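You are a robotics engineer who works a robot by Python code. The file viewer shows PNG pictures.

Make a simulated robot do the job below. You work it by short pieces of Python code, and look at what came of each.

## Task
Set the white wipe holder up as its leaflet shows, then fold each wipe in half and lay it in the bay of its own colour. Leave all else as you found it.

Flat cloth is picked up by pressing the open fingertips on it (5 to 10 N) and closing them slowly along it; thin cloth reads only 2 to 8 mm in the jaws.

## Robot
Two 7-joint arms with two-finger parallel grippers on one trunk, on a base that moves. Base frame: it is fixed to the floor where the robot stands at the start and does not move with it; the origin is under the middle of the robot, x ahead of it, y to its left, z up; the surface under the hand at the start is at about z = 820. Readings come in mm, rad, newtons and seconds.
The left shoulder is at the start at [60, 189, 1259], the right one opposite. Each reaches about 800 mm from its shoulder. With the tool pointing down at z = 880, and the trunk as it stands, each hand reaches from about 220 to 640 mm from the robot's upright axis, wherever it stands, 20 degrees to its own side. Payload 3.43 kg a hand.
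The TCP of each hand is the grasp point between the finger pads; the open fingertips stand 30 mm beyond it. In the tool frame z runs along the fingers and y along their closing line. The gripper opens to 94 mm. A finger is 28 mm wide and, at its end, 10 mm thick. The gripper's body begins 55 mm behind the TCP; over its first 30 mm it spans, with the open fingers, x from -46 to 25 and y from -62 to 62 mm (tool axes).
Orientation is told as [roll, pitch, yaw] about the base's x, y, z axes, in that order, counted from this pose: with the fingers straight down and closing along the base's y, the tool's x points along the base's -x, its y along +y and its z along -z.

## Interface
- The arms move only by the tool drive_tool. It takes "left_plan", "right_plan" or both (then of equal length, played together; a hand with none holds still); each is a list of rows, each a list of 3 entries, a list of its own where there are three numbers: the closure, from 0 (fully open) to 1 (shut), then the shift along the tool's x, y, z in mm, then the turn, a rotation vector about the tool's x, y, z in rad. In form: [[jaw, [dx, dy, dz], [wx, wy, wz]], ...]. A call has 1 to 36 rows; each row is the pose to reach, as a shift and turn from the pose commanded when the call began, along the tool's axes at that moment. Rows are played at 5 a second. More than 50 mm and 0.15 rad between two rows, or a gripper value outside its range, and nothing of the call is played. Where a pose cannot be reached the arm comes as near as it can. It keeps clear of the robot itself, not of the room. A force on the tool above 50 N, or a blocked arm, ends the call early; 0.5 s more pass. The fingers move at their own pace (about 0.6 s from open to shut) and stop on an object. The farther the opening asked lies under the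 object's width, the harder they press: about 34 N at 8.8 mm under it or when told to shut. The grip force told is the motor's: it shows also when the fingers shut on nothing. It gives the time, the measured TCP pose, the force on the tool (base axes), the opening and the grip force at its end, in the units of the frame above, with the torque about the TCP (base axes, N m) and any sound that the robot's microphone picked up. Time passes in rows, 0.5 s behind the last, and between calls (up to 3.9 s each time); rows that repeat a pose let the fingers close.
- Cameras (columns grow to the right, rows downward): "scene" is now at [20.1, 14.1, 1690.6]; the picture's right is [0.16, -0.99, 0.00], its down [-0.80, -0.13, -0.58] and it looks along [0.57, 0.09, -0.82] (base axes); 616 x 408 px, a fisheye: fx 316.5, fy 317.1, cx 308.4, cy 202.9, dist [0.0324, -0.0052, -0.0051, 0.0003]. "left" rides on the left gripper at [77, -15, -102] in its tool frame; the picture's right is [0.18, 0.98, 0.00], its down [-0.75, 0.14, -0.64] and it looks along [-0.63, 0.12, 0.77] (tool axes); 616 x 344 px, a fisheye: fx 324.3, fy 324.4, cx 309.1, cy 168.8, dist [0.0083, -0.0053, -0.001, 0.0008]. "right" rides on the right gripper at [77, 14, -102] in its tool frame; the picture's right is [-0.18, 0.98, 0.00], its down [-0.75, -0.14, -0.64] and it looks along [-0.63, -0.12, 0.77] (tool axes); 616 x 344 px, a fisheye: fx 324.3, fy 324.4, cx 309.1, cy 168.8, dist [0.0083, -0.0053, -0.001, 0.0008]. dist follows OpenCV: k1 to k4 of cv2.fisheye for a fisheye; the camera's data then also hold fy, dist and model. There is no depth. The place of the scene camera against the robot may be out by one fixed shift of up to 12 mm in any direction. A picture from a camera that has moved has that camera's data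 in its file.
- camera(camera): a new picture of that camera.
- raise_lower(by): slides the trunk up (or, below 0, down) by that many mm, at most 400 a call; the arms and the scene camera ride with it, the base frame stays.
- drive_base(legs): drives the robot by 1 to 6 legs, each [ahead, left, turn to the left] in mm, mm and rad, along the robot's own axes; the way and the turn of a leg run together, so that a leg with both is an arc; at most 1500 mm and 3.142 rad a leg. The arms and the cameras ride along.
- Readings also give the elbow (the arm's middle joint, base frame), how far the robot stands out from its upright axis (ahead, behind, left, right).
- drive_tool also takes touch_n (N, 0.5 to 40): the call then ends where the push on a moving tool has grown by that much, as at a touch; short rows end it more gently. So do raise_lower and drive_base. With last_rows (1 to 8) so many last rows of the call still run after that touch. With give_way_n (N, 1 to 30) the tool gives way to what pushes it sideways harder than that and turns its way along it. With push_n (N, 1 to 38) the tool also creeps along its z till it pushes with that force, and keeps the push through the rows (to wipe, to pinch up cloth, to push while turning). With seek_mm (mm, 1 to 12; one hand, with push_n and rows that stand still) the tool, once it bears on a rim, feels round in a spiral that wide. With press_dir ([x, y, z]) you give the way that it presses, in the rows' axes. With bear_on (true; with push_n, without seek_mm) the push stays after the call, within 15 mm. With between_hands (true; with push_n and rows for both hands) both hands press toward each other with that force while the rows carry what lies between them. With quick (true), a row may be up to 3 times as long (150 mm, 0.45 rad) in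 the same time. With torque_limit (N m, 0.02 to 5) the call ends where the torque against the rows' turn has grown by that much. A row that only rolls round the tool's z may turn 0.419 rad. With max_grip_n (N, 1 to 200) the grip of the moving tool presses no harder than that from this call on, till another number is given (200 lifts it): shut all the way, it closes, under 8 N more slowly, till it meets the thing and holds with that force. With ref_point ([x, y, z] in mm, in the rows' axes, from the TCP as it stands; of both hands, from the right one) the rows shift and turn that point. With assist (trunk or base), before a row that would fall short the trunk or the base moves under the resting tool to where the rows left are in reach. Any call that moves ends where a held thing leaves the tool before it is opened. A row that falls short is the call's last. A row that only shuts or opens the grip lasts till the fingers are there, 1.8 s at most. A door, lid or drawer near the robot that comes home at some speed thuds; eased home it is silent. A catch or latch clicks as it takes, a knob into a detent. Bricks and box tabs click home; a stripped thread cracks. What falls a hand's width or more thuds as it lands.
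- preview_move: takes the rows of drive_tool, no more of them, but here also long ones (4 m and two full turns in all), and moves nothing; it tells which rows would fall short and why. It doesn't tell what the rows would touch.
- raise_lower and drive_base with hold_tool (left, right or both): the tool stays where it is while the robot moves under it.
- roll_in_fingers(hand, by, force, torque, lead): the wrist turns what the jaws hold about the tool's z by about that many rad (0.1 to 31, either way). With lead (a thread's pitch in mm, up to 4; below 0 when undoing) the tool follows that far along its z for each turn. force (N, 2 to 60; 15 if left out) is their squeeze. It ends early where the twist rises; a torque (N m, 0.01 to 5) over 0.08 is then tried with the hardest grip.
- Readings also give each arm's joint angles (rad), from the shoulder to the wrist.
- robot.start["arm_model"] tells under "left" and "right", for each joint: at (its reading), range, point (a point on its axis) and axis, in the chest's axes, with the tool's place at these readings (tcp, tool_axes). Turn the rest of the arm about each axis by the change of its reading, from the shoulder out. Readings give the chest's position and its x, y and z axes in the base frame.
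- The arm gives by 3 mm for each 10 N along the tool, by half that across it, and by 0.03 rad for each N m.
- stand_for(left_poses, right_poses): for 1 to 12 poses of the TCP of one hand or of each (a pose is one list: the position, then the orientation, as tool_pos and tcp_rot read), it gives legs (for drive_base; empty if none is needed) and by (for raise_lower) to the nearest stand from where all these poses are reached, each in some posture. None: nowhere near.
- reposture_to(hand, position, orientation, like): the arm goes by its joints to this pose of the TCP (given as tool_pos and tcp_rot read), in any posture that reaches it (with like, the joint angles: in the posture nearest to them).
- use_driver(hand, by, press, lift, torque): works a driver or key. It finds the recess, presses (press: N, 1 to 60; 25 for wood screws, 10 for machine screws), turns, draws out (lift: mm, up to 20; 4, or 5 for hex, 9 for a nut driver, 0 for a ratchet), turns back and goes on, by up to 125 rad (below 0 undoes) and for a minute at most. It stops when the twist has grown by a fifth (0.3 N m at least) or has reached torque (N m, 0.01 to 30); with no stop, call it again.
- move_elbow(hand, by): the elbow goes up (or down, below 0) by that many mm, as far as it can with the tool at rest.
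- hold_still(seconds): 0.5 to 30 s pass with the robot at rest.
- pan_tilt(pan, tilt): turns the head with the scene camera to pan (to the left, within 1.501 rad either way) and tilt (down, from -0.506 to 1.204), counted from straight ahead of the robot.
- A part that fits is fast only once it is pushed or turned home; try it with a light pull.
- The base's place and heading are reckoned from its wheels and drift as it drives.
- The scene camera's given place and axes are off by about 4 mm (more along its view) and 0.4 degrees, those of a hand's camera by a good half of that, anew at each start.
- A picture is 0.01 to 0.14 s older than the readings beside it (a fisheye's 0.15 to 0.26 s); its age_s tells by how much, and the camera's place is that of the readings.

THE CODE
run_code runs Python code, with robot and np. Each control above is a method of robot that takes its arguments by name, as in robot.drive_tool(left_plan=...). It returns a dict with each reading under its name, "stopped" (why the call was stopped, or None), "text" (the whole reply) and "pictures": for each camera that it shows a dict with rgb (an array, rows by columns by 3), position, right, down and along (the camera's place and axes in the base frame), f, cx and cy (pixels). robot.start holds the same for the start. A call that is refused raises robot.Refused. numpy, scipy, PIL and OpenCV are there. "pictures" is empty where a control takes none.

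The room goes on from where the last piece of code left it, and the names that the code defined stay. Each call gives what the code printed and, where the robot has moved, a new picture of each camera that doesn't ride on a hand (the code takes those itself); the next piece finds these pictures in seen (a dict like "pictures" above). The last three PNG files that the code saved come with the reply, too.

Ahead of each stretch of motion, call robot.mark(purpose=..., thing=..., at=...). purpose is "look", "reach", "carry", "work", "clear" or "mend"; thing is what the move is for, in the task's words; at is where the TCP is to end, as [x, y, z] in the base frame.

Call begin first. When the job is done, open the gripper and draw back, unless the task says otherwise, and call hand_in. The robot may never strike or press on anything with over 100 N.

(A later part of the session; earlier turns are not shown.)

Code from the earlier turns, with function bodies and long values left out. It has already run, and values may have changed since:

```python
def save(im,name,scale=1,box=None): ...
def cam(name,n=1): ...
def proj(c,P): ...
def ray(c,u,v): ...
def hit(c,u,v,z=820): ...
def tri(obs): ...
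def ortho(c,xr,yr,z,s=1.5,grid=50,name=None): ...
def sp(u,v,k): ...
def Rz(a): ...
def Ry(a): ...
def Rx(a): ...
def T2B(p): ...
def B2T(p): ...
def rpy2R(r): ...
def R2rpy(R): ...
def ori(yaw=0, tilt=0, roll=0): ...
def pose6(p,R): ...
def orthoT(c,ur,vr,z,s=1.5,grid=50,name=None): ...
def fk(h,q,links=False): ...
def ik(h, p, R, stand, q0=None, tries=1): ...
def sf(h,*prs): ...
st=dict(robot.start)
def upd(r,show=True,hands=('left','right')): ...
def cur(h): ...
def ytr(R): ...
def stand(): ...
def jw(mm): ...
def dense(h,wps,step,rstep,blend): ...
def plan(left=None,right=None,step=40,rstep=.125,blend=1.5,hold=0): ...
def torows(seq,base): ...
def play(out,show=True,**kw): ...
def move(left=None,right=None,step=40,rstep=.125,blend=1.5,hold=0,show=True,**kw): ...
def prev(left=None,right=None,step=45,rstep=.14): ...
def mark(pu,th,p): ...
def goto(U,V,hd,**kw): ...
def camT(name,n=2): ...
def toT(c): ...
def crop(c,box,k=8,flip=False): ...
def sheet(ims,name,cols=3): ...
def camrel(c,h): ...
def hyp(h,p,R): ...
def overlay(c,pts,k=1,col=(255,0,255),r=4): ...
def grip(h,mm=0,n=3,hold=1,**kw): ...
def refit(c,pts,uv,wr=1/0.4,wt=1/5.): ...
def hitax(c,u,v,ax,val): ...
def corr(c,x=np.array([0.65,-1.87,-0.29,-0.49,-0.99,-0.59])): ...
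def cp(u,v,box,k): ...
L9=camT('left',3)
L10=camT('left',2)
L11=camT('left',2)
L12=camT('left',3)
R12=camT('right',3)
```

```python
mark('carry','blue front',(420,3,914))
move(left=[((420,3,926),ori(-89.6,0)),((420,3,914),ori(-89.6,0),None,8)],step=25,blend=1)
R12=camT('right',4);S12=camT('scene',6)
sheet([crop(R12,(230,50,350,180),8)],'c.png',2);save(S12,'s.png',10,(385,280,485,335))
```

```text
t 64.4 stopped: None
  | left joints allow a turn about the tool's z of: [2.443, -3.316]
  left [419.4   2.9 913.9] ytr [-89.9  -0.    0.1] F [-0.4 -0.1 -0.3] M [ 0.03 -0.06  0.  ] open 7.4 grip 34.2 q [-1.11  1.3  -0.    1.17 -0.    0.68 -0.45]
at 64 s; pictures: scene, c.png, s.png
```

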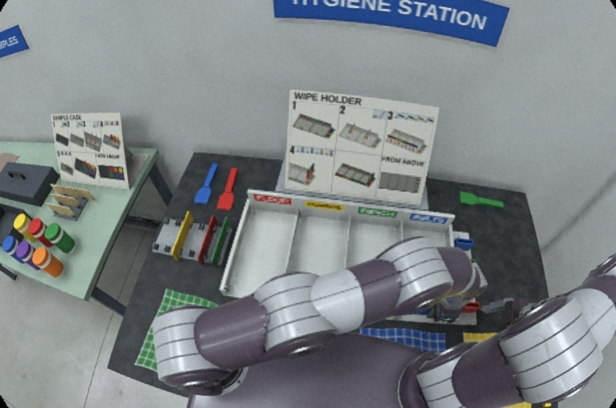

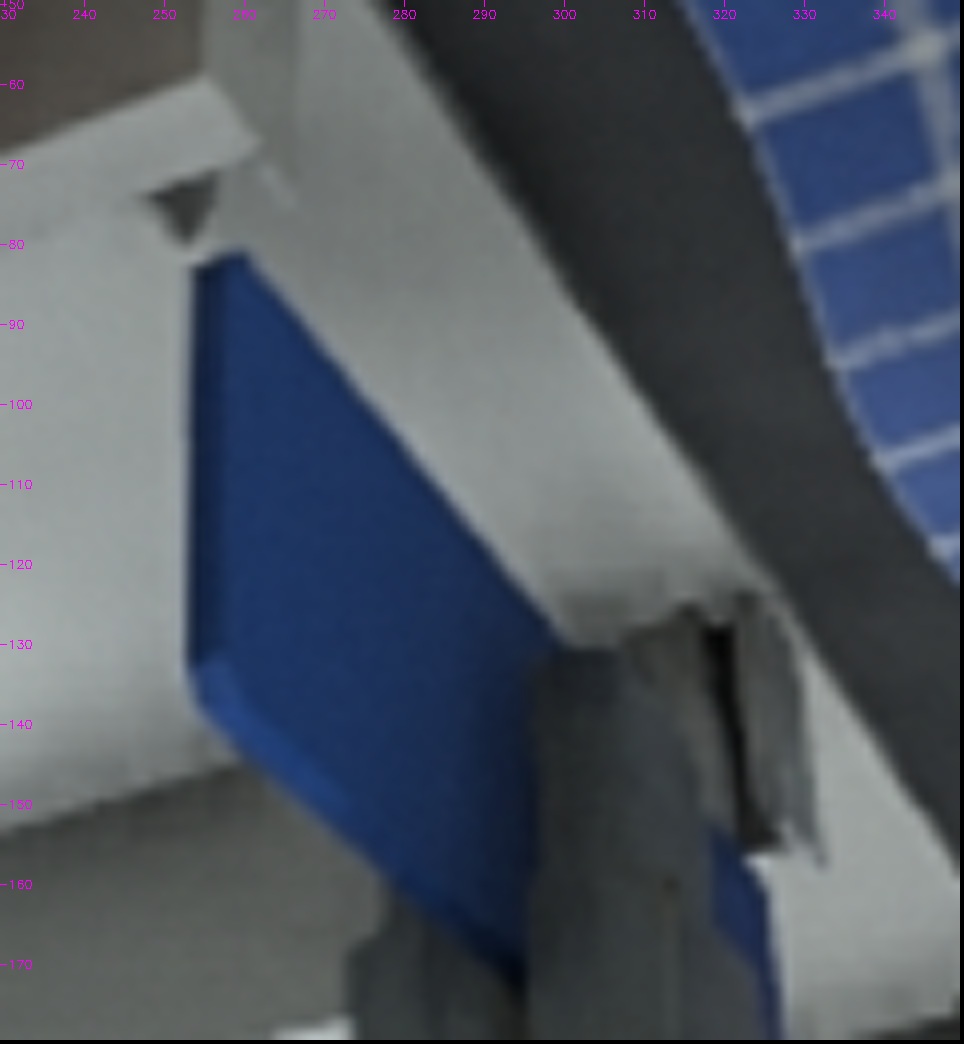

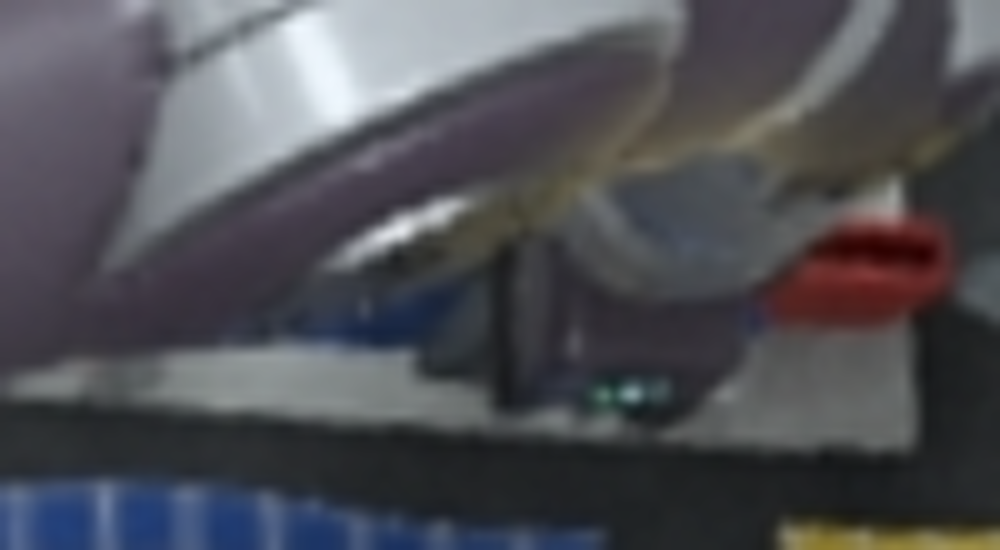

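```python
mark('work','blue front',(419.4,3,870))
p,R=cur('left')
move(left=[(p+[0,0,-20],R)],step=4,blend=.2,touch_n=5)
R12=camT('right',3);L13=camT('left',2)
sheet([crop(R12,(230,30,350,180),6),crop(L13,(250,0,380,150),6)],'c.png',2)
```

```text
t 66.1 stopped: None
  | left joints allow a turn about the tool's z of: [2.443, -3.316]
  left [419.6   2.9 894.1] ytr [-89.9  -0.    0.1] F [-0.3 -0.  -0.1] M [ 0.02 -0.04  0.  ] open 7.4 grip 33.8 q [-1.11  1.35 -0.    1.12 -0.    0.67 -0.45]
at 66 s; pictures: scene, c.png
```

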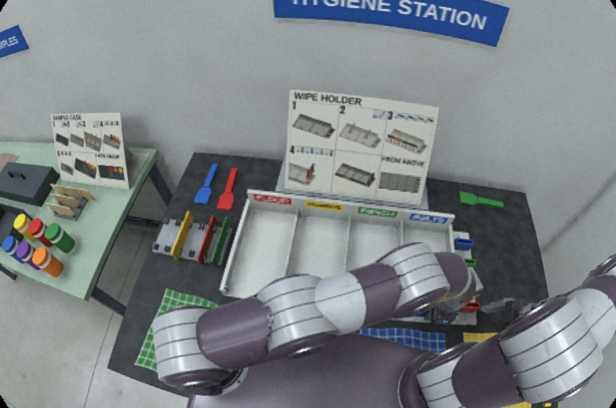

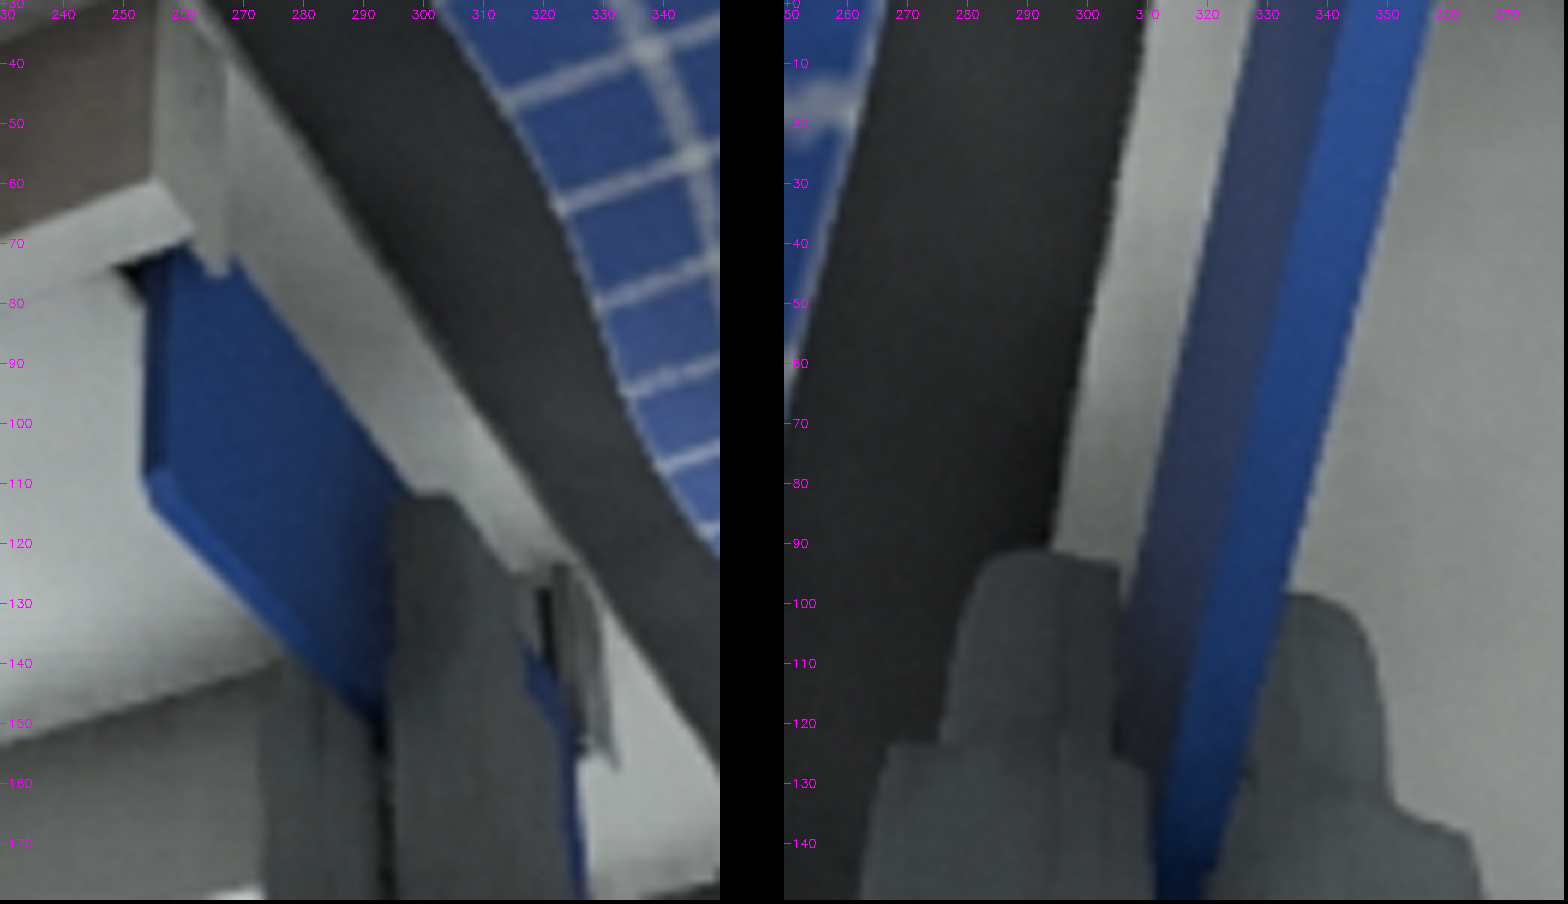

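```python
p,R=cur('left')
move(left=[(p+[0,0,-34],R)],step=5,blend=.2,touch_n=15)
R12=camT('right',3)
sheet([crop(R12,(230,20,350,180),6)],'c.png',2)
```

```text
t 68.2 stopped: stopped in row 7 (left hand): the force on the tool changed by as much as was asked; the commanded pose now lies on the row's line, as far along as the tool got
  | left joints allow a turn about the tool's z of: [2.443, -3.316] | stopped in row 7 (left hand): the force on the tool changed by as much as was asked; the commanded pose now lies on the row's line, as far along as the tool got
  left [420.    2.  868.7] ytr [-89.8  -0.1   0.1] F [-0.8 -1.   0.5] M [ 0.14 -0.02  0.05] open 7.4 grip 34.3 q [-1.11  1.43 -0.    1.05 -0.    0.66 -0.45]
at 68 s; pictures: scene, c.png
```

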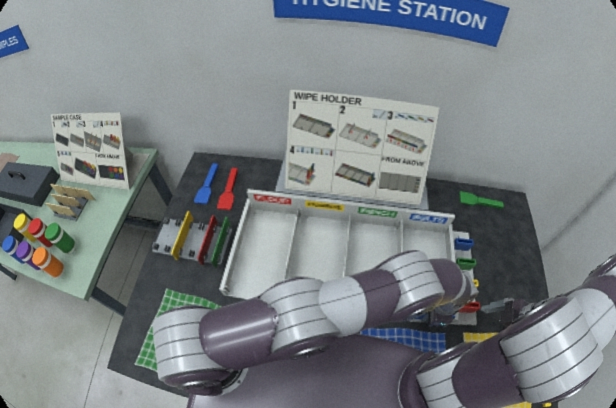

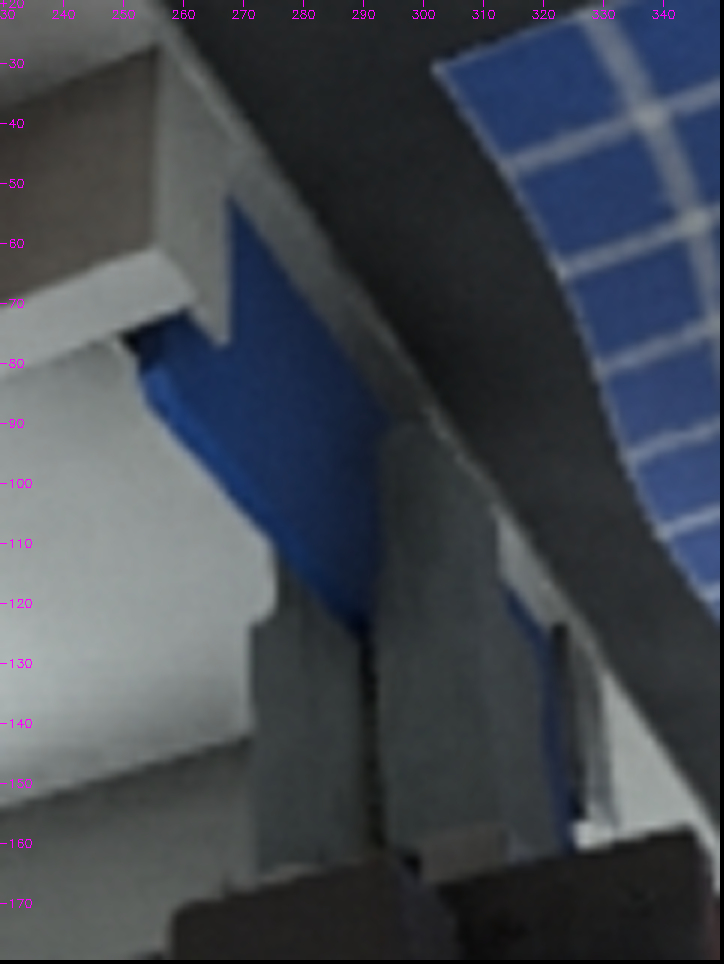

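```python
def fetch_front(name,Vr,Vs):
    p,R=cur('left')
    mark('reach',name+' front',(559.4,Vr,868))
    mid=[((445,max(400,p[1]+60),965),ori(-70,0),26)] if p[1]<400 else [((470,560,960),ori(-55,0),26)]
    move(left=[(p+[0,0,1],R,24,.6),(p+[0,0,60],R,26,30)]+mid+[((556,Vr,945),ori(0,0),24),((559.4,Vr,915),ori(.2,0),24,25),((559.4,Vr,868),ori(.2,0),24,20)],blend=1.2)
    c=camT('left',1)
    grip('left',0,n=2,hold=1);g=cur('left')
    if not 5<st['left_opening']<10: print('bad grip');return c,g,None
    mark('carry',name+' front',(425,Vs+55,940))
    mid=[((450,max(400,Vs+110),962),ori(-70,0))] if Vs<400 else []
    far=[((425,Vs+100,950),ori(-90,0))] if Vs<400 else []
    move(left=[(g[0]+[0,0,32],None,None,20),((553,Vr-5,955),ori(0,0))]+mid+far+[((425,Vs+55,940),ori(-90,0),None,30)])
    c2=camT('left',3)
    ortho(c2,(385,450),(Vs+50,Vs+120),866,12,5,name='o.png');save(c2,'l.png',2)
    return c,g,c2
cg,GG,L14=fetch_front('green',637.6,169)
```

```text
t 74.5 stopped: None
  | left joints allow a turn about the tool's z of: [2.443, -3.316]
  left [558.5 639.  865.9] ytr [ 0.1 -0.3 -0.1] F [-0.3  0.2  0.1] M [ 0.   -0.05 -0.01] open 24.4 grip 0.0 q [ 0.44  1.1   0.28  1.51  0.    0.26 -0.44]
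t 75.7 stopped: None
  | left joints allow a turn about the tool's z of: [2.443, -3.316]
  left [558.6 638.1 865.8] ytr [ 0.3 -0.4 -0.2] F [ 0.3 -3.4 -0.2] M [-0.03 -0.06  0.07] open 7.4 grip 34.3 q [ 0.44  1.1   0.28  1.5   0.01  0.26 -0.45]
t 80.2 stopped: None
  | left joints allow a turn about the tool's z of: [2.269, -3.665]
  left [424.2 224.9 939.1] ytr [-90.   -0.    0.1] F [-0.1 -0.2 -0.5] M [ 0.03 -0.02  0.  ] open 7.4 grip 33.8 q [-0.8   0.64  0.58  1.77 -0.01  0.15 -0.76]
at 80 s; pictures: scene, o.png, l.png
```

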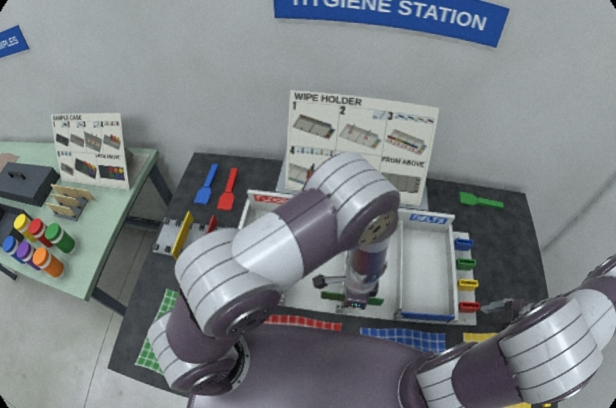

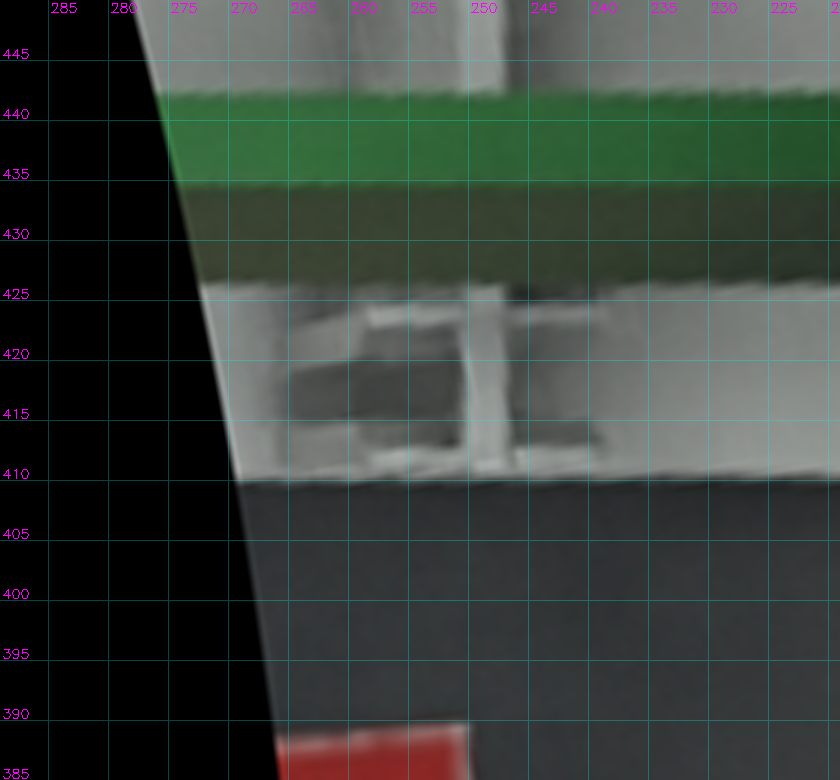

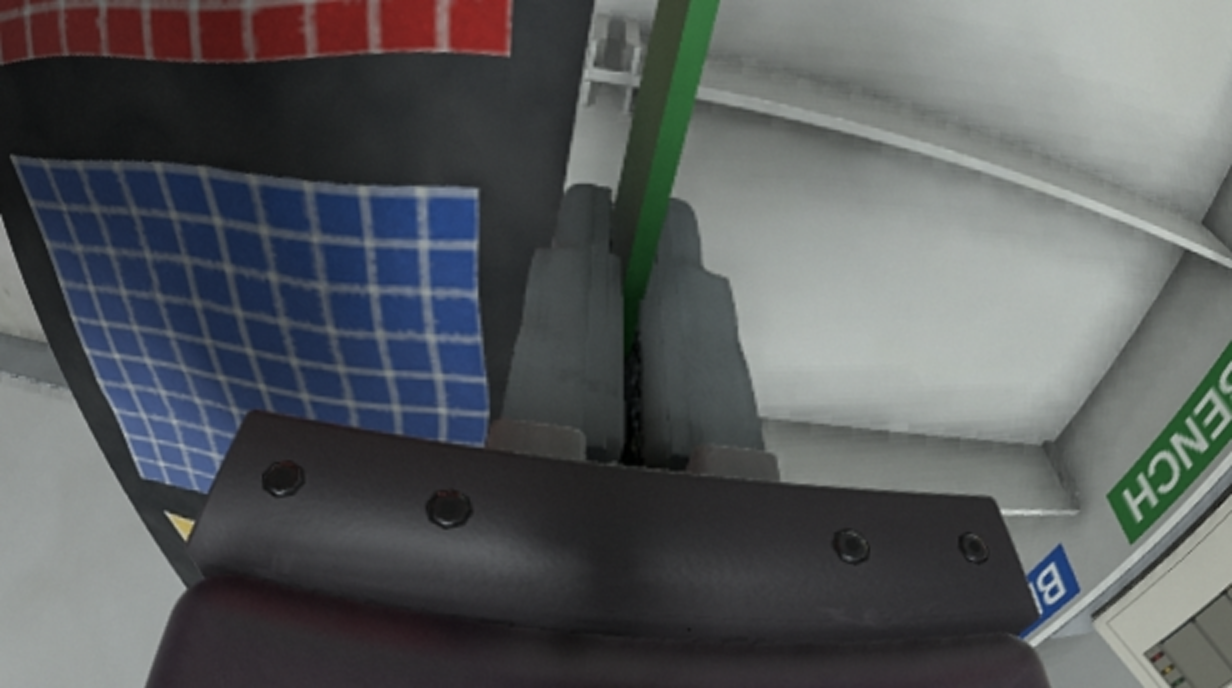

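```python
def insert_front(name,U,V,zg,yaw=-89.8):
    mark('carry',name+' front',(U,V,zg+45))
    move(left=[((U,V,zg+57),ori(yaw,0)),((U,V,zg+46),ori(yaw,0),None,8)],step=25,blend=1)
    p,R=cur('left');mark('work',name+' front',(U,V,zg))
    r=move(left=[((U,V,zg+41),R,None,4),((U,V,zg+24),R)],step=4,blend=.2,touch_n=5)
    return r
r=insert_front('green',418.1,167.4,865.8)
R12=camT('right',3);S12=camT('scene',4)
sheet([crop(R12,(290,100,390,210),7),crop(S12,(325,275,425,335),8)],'c.png',2)
```

```text
t 81.6 stopped: None
  | left joints allow a turn about the tool's z of: [2.269, -3.665]
  left [418.2 166.4 911.6] ytr [-90.   -0.    0.1] F [-0.2 -0.2 -0.1] M [ 0.02 -0.04 -0.01] open 7.4 grip 33.8 q [-0.92  0.8   0.53  1.58 -0.    0.23 -0.64]
t 83.1 stopped: None
  | left joints allow a turn about the tool's z of: [2.269, -3.665]
  left [418.  168.3 889.9] ytr [-89.8  -0.1   0. ] F [-1.8 -0.2 -0.1] M [0.04 0.   0.11] open 7.4 grip 34.7 q [-0.92  0.86  0.54  1.54 -0.    0.2  -0.65]
at 83 s; pictures: scene, c.png
```

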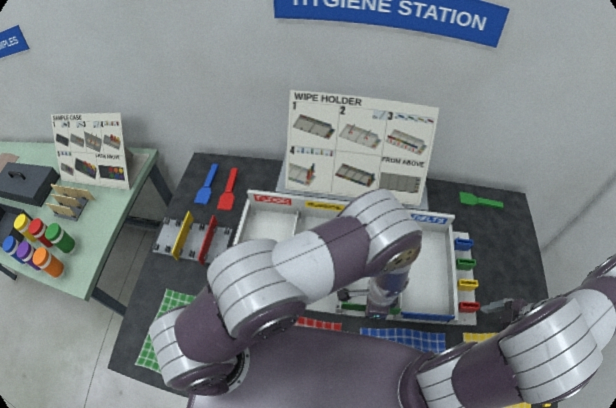

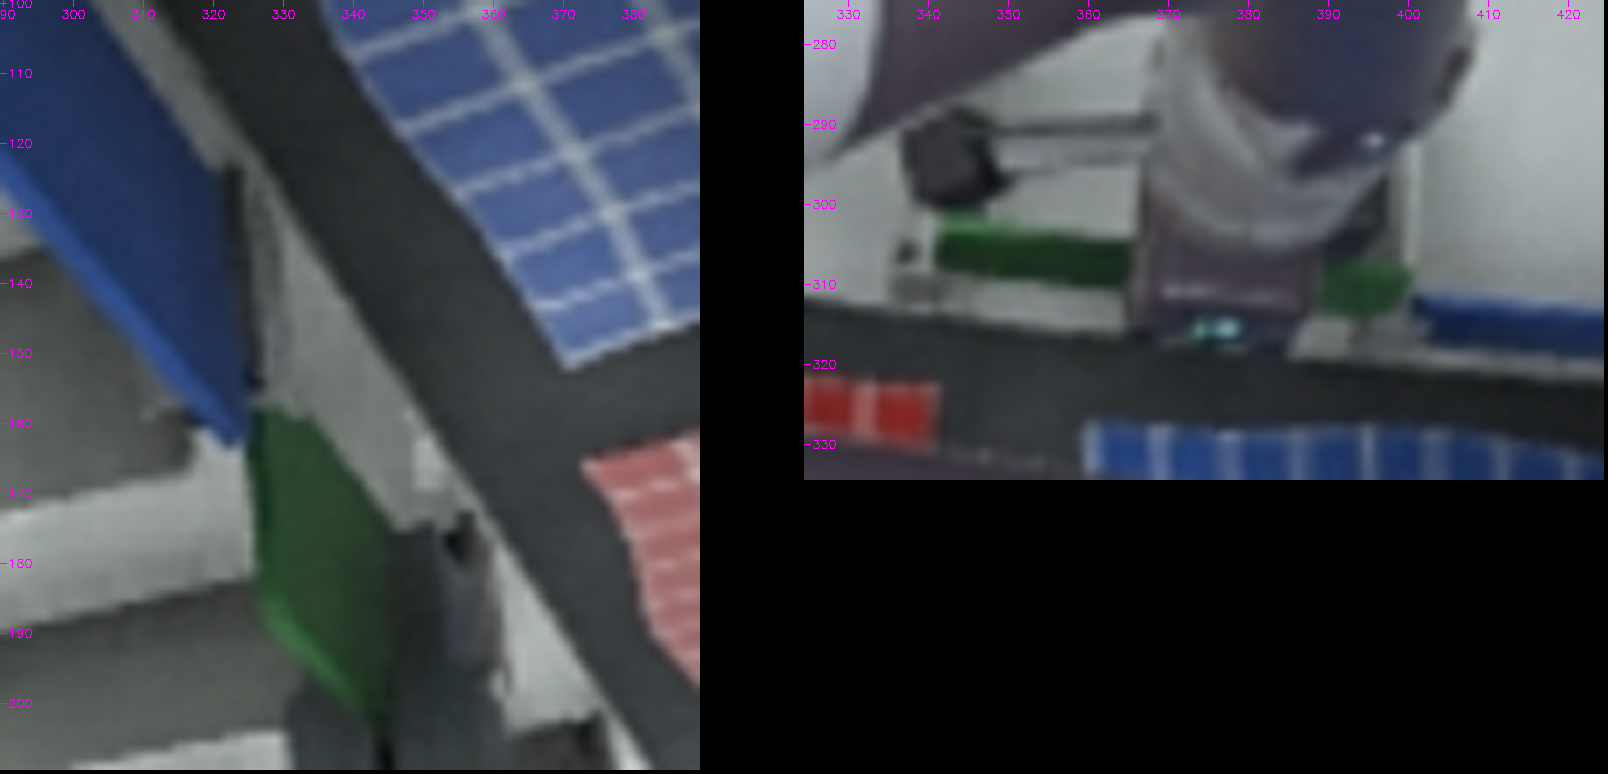

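```python
def home_front(zg):
    p,R=cur('left')
    r=move(left=[((p[0]-.3,p[1],zg-9),R)],step=5,blend=.2,touch_n=15)
    return abs(cur('left')[0][2]-zg)<2.5
ok=home_front(865.8);print(ok)
if ok: cy,GY,L15=fetch_front('yellow',771.6,333)
```

```text
t 85.2 stopped: stopped in row 7 (left hand): the force on the tool changed by as much as was asked; the commanded pose now lies on the row's line, as far along as the tool got
  | left joints allow a turn about the tool's z of: [2.269, -3.665] | stopped in row 7 (left hand): the force on the tool changed by as much as was asked; the commanded pose now lies on the row's line, as far along as the tool got
  left [418.  168.3 866.1] ytr [-89.8  -0.1   0.1] F [-1.4 -0.6  0.5] M [ 0.08 -0.02  0.09] open 7.4 grip 33.7 q [-0.92  0.94  0.55  1.48 -0.01  0.18 -0.64]
True
t 91.3 stopped: None
  | left joints allow a turn about the tool's z of: [2.269, -3.665]
  left [559.8 771.  867.3] ytr [ 0.3 -0.2 -0.1] F [-0.  -0.2 -0.1] M [0.04 0.   0.01] open 24.8 grip 0.0 q [ 0.7   1.23  0.26  1.12 -0.    0.54 -0.69]
t 92.5 stopped: None
  | left joints allow a turn about the tool's z of: [2.269, -3.665]
  left [559.5 770.9 867.8] ytr [ 0.3 -0.   0. ] F [ 0.1 -0.1  0.7] M [0.09 0.02 0.  ] open 7.4 grip 33.8 q [ 0.7   1.22  0.26  1.13  0.    0.53 -0.69]
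t 97.4 stopped: None
  | left joints allow a turn about the tool's z of: [4.538, -6.283]
  left [424.2 388.5 939.2] ytr [-89.9   0.1   0. ] F [-0.1  0.2 -0.3] M [-0.02 -0.03  0.  ] open 7.4 grip 33.9 q [-0.31  0.5   0.71  2.03 -0.03 -0.11 -1.23]
at 97 s; pictures: scene, o.png, l.png
```

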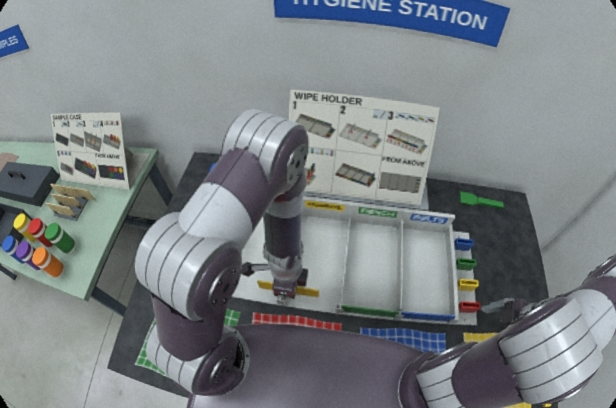

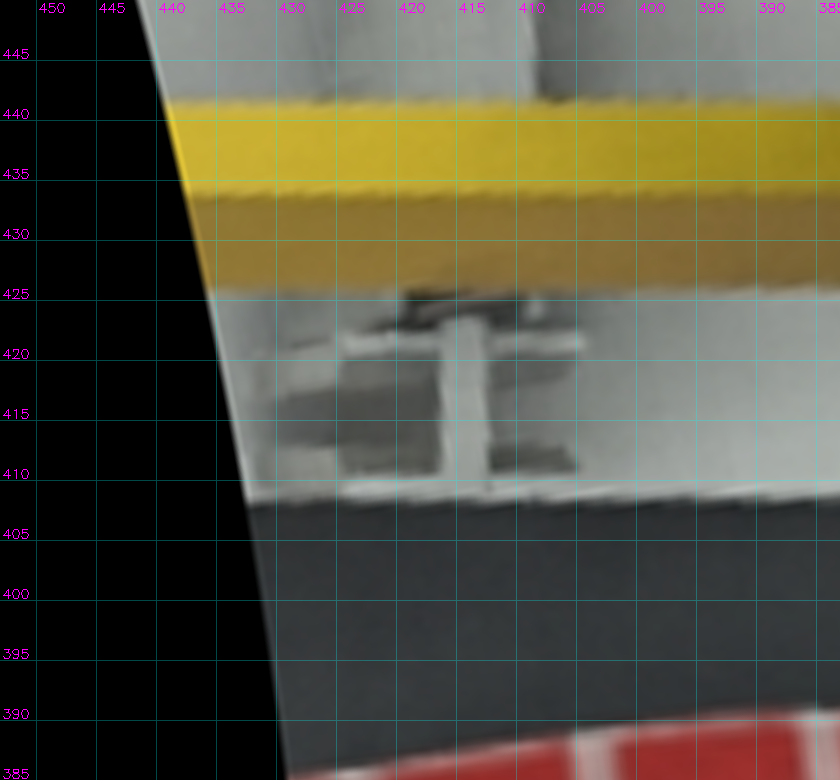

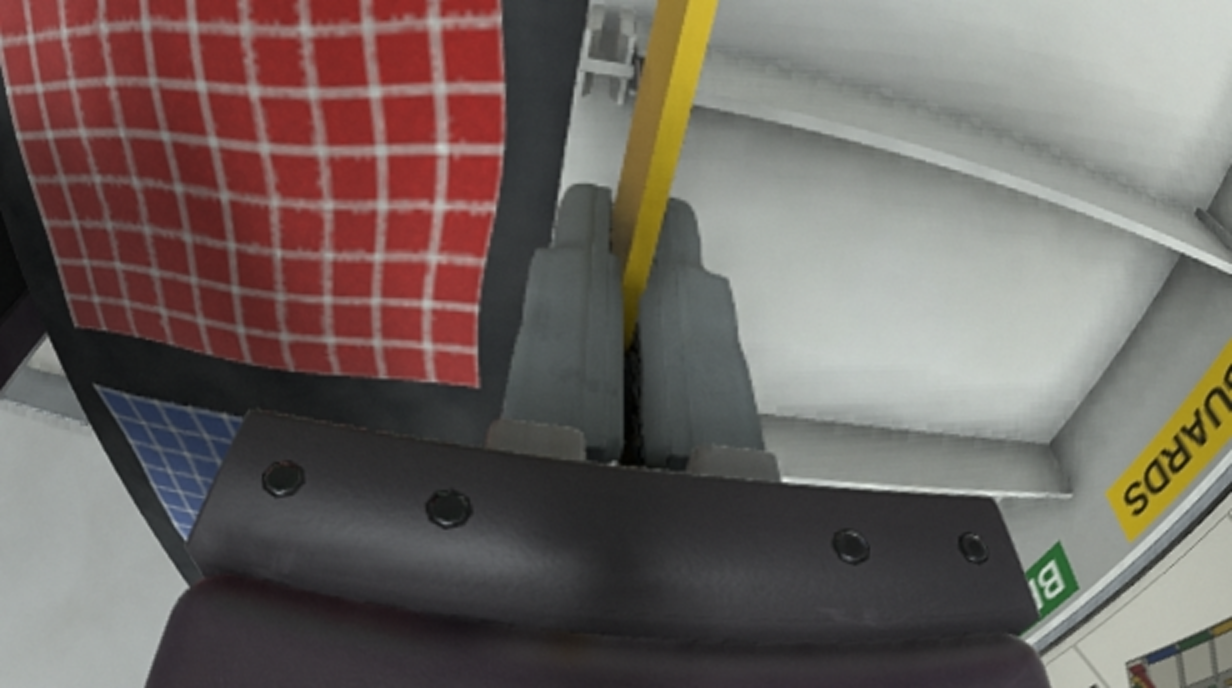

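```python
r=insert_front('yellow',415.8,332.6,867.8,-89.6)
S12=camT('scene',4);sheet([crop(S12,(265,265,365,325),8)],'c.png',2)
if not r['stopped'] and abs(st['left_force'][2])<3:
    ok=home_front(867.8);print(ok)
    if ok: cr,GR,L16=fetch_front('red',682,498)
```

```text
t 98.8 stopped: None
  | left joints allow a turn about the tool's z of: [4.712, -6.283]
  left [416.  333.3 913.8] ytr [-89.9  -0.   -0.1] F [-0.1 -0.1 -0.1] M [ 0.01 -0.02  0.  ] open 7.4 grip 34.1 q [-0.53  0.61  0.71  1.93 -0.01 -0.11 -1.03]
t 100.1 stopped: stopped in row 4 (left hand): the force on the tool changed by as much as was asked; the commanded pose now lies on the row's line, as far along as the tool got
  | left joints allow a turn about the tool's z of: [4.712, -6.283] | stopped in row 4 (left hand): the force on the tool changed by as much as was asked; the commanded pose now lies on the row's line, as far along as the tool got
  left [415.4 331.6 907.3] ytr [-89.9  -0.   -0.1] F [-0.3 -0.3 -0.4] M [ 0.05 -0.03 -0.01] open 7.4 grip 33.4 q [-0.54  0.63  0.72  1.91 -0.01 -0.12 -1.02]
at 100 s; pictures: scene, c.png
```

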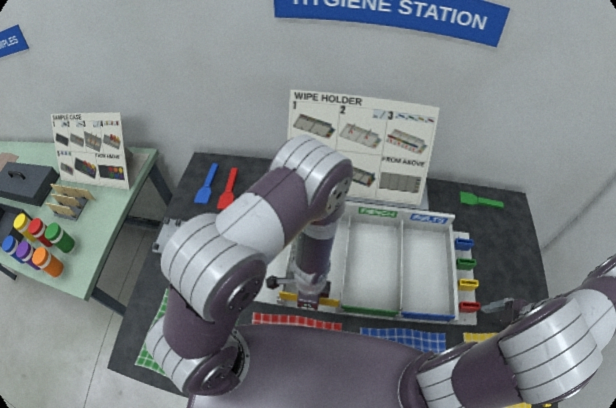

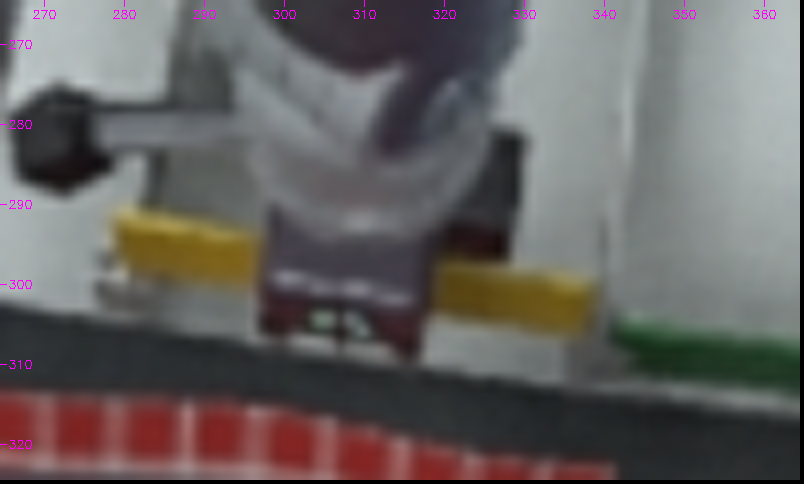

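```python
R12=camT('right',4);S13=camT('scene',10);L17=camT('left',2)
sheet([crop(R12,(325,150,395,225),10),crop(S13,(268,280,352,320),12)],'c.png',1)
sheet([crop(L15,(290,0,380,150),5),crop(L17,(290,0,380,150),5)],'c2.png',2)
p,R=cur('left')
print(np.round(proj(S13,np.array([[415.4,331.6+80,866],[415.4,331.6-81,866],[415.4,331.6+80,912],[415.4,331.6-81,912],[415.5,414.3,866],[417,248.5,866]])),1))
```

```text
[[278.3 295.2]
 [337.5 304.1]
 [276.8 289.5]
 [339.  298.8]
 [277.4 295. ]
 [338.4 303.6]]
at 100 s; pictures: c.png, c2.png
```

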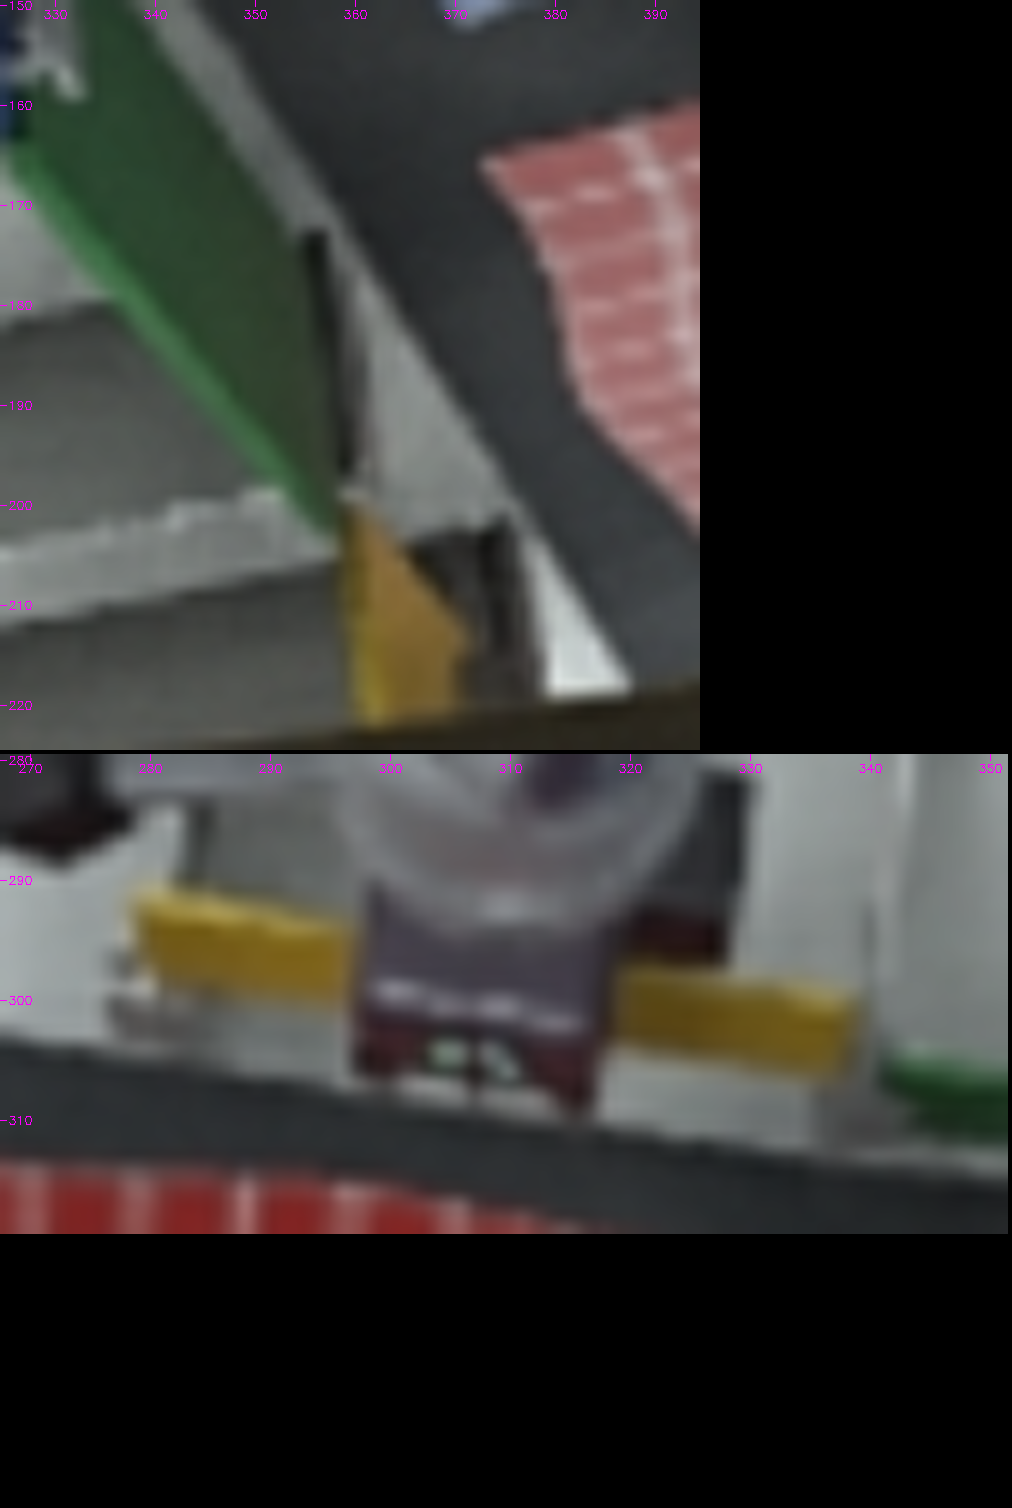

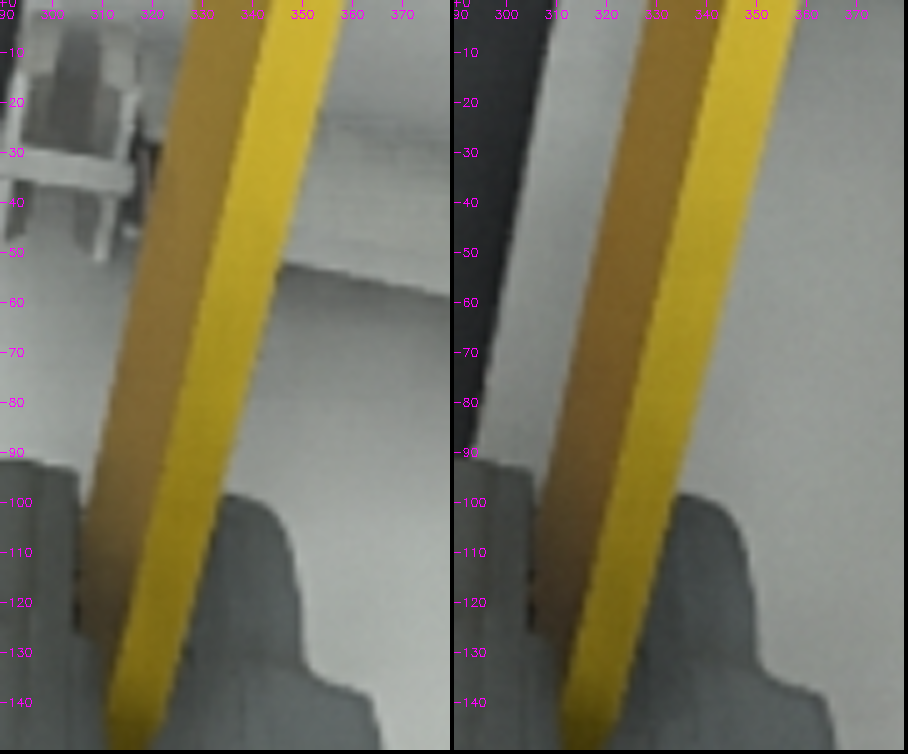

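```python
mark('mend','yellow front',(415.6,330,868))
p,R=cur('left')
r=move(left=[(p+[.2,-1.6,0],R,None,2),(p+[.2,-1.6,-16],R)],step=4,blend=.1,touch_n=5)
```

```text
t 101.3 stopped: stopped in row 4 (left hand): the force on the tool changed by as much as was asked; the commanded pose now lies on the row's line, as far along as the tool got
  | left joints allow a turn about the tool's z of: [4.712, -6.283] | stopped in row 4 (left hand): the force on the tool changed by as much as was asked; the commanded pose now lies on the row's line, as far along as the tool got
  left [416.2 330.5 905.6] ytr [-90.   -0.1   0. ] F [ 0.1 -1.3  0.9] M [ 0.13 -0.05 -0.02] open 7.4 grip 34.1 q [-0.54  0.64  0.72  1.9   0.   -0.12 -1.03]
at 101 s; pictures: scene
```

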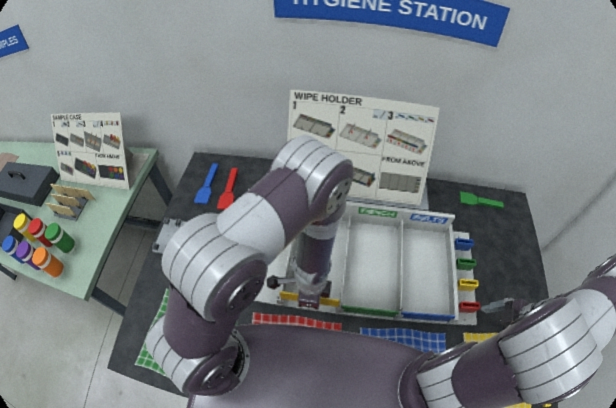

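```python
p,R=cur('left')
r=move(left=[(p+[0,-1.8,0],R,None,2),(p+[0,-1.8,-16],R)],step=4,blend=.1,touch_n=5)
S13=camT('scene',10);sheet([crop(S13,(268,280,352,320),12)],'c.png',1)
```

```text
t 102.8 stopped: None
  | left joints allow a turn about the tool's z of: [1.92, -6.283]
  left [416.  328.9 889.1] ytr [-89.7  -0.   -0.1] F [-1.1 -0.3 -0.2] M [0.03 0.03 0.09] open 7.4 grip 34.1 q [-0.54  0.7   0.73  1.86 -0.01 -0.14 -1.01]
at 103 s; pictures: scene, c.png
```

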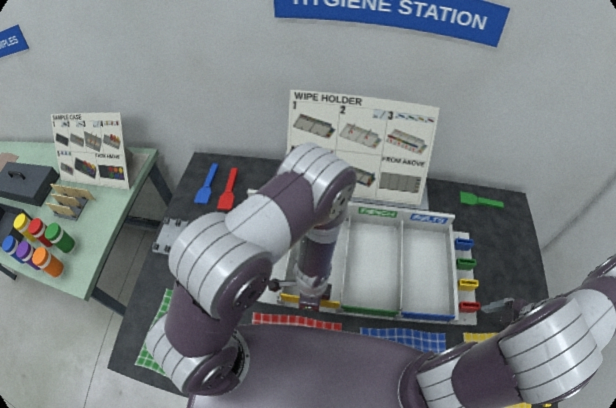

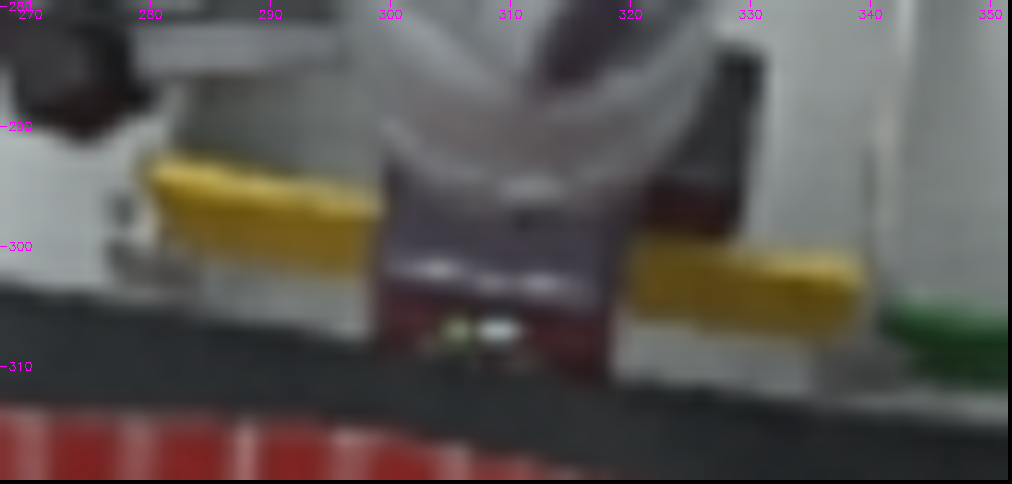

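```python
ok=home_front(867.8);print(ok)
if ok:
    cr,GR,L16=fetch_front('red',682,495)
    ims=[]
    for c in (L10,cg,cy,cr): ims.append(ortho(c,(490,640),(600,880),828,3,10))
    sheet(ims,'c.png',2)
```

```text
t 104.8 stopped: stopped in row 7 (left hand): the force on the tool changed by as much as was asked; the commanded pose now lies on the row's line, as far along as the tool got
  | left joints allow a turn about the tool's z of: [1.92, -4.014] | stopped in row 7 (left hand): the force on the tool changed by as much as was asked; the commanded pose now lies on the row's line, as far along as the tool got
  left [415.5 328.7 867.4] ytr [-89.8  -0.2  -0. ] F [-1.5 -0.4  2.5] M [0.17 0.03 0.11] open 7.4 grip 34.1 q [-0.55  0.77  0.74  1.8   0.01 -0.16 -1.03]
True
t 109.5 stopped: None
  | left joints allow a turn about the tool's z of: [2.443, -3.491]
  left [559.5 682.3 866.2] ytr [-0.  -0.2 -0.2] F [ 0.  -0.4  0.3] M [ 0.07 -0.    0.  ] open 24.4 grip 0.1 q [ 0.54  1.06  0.42  1.31  0.01  0.36 -0.54]
t 110.7 stopped: None
  | left joints allow a turn about the tool's z of: [2.443, -3.491]
  left [560.  682.5 866.6] ytr [ 0.2 -0.3 -0.2] F [-0.4 -1.5  0.1] M [ 0.03 -0.02  0.08] open 7.4 grip 33.7 q [ 0.54  1.06  0.41  1.3   0.    0.36 -0.54]
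t 114.7 stopped: None
  | left joints allow a turn about the tool's z of: [3.84, -6.283]
  left [424.5 549.5 939.5] ytr [-89.8  -0.    0.3] F [-0.1 -0.1 -0.1] M [ 0.03 -0.03 -0.01] open 7.4 grip 33.6 q [ 0.35  0.4   0.87  1.92 -0.04 -0.05 -1.88]
at 115 s; pictures: scene, o.png, l.png, c.png
```

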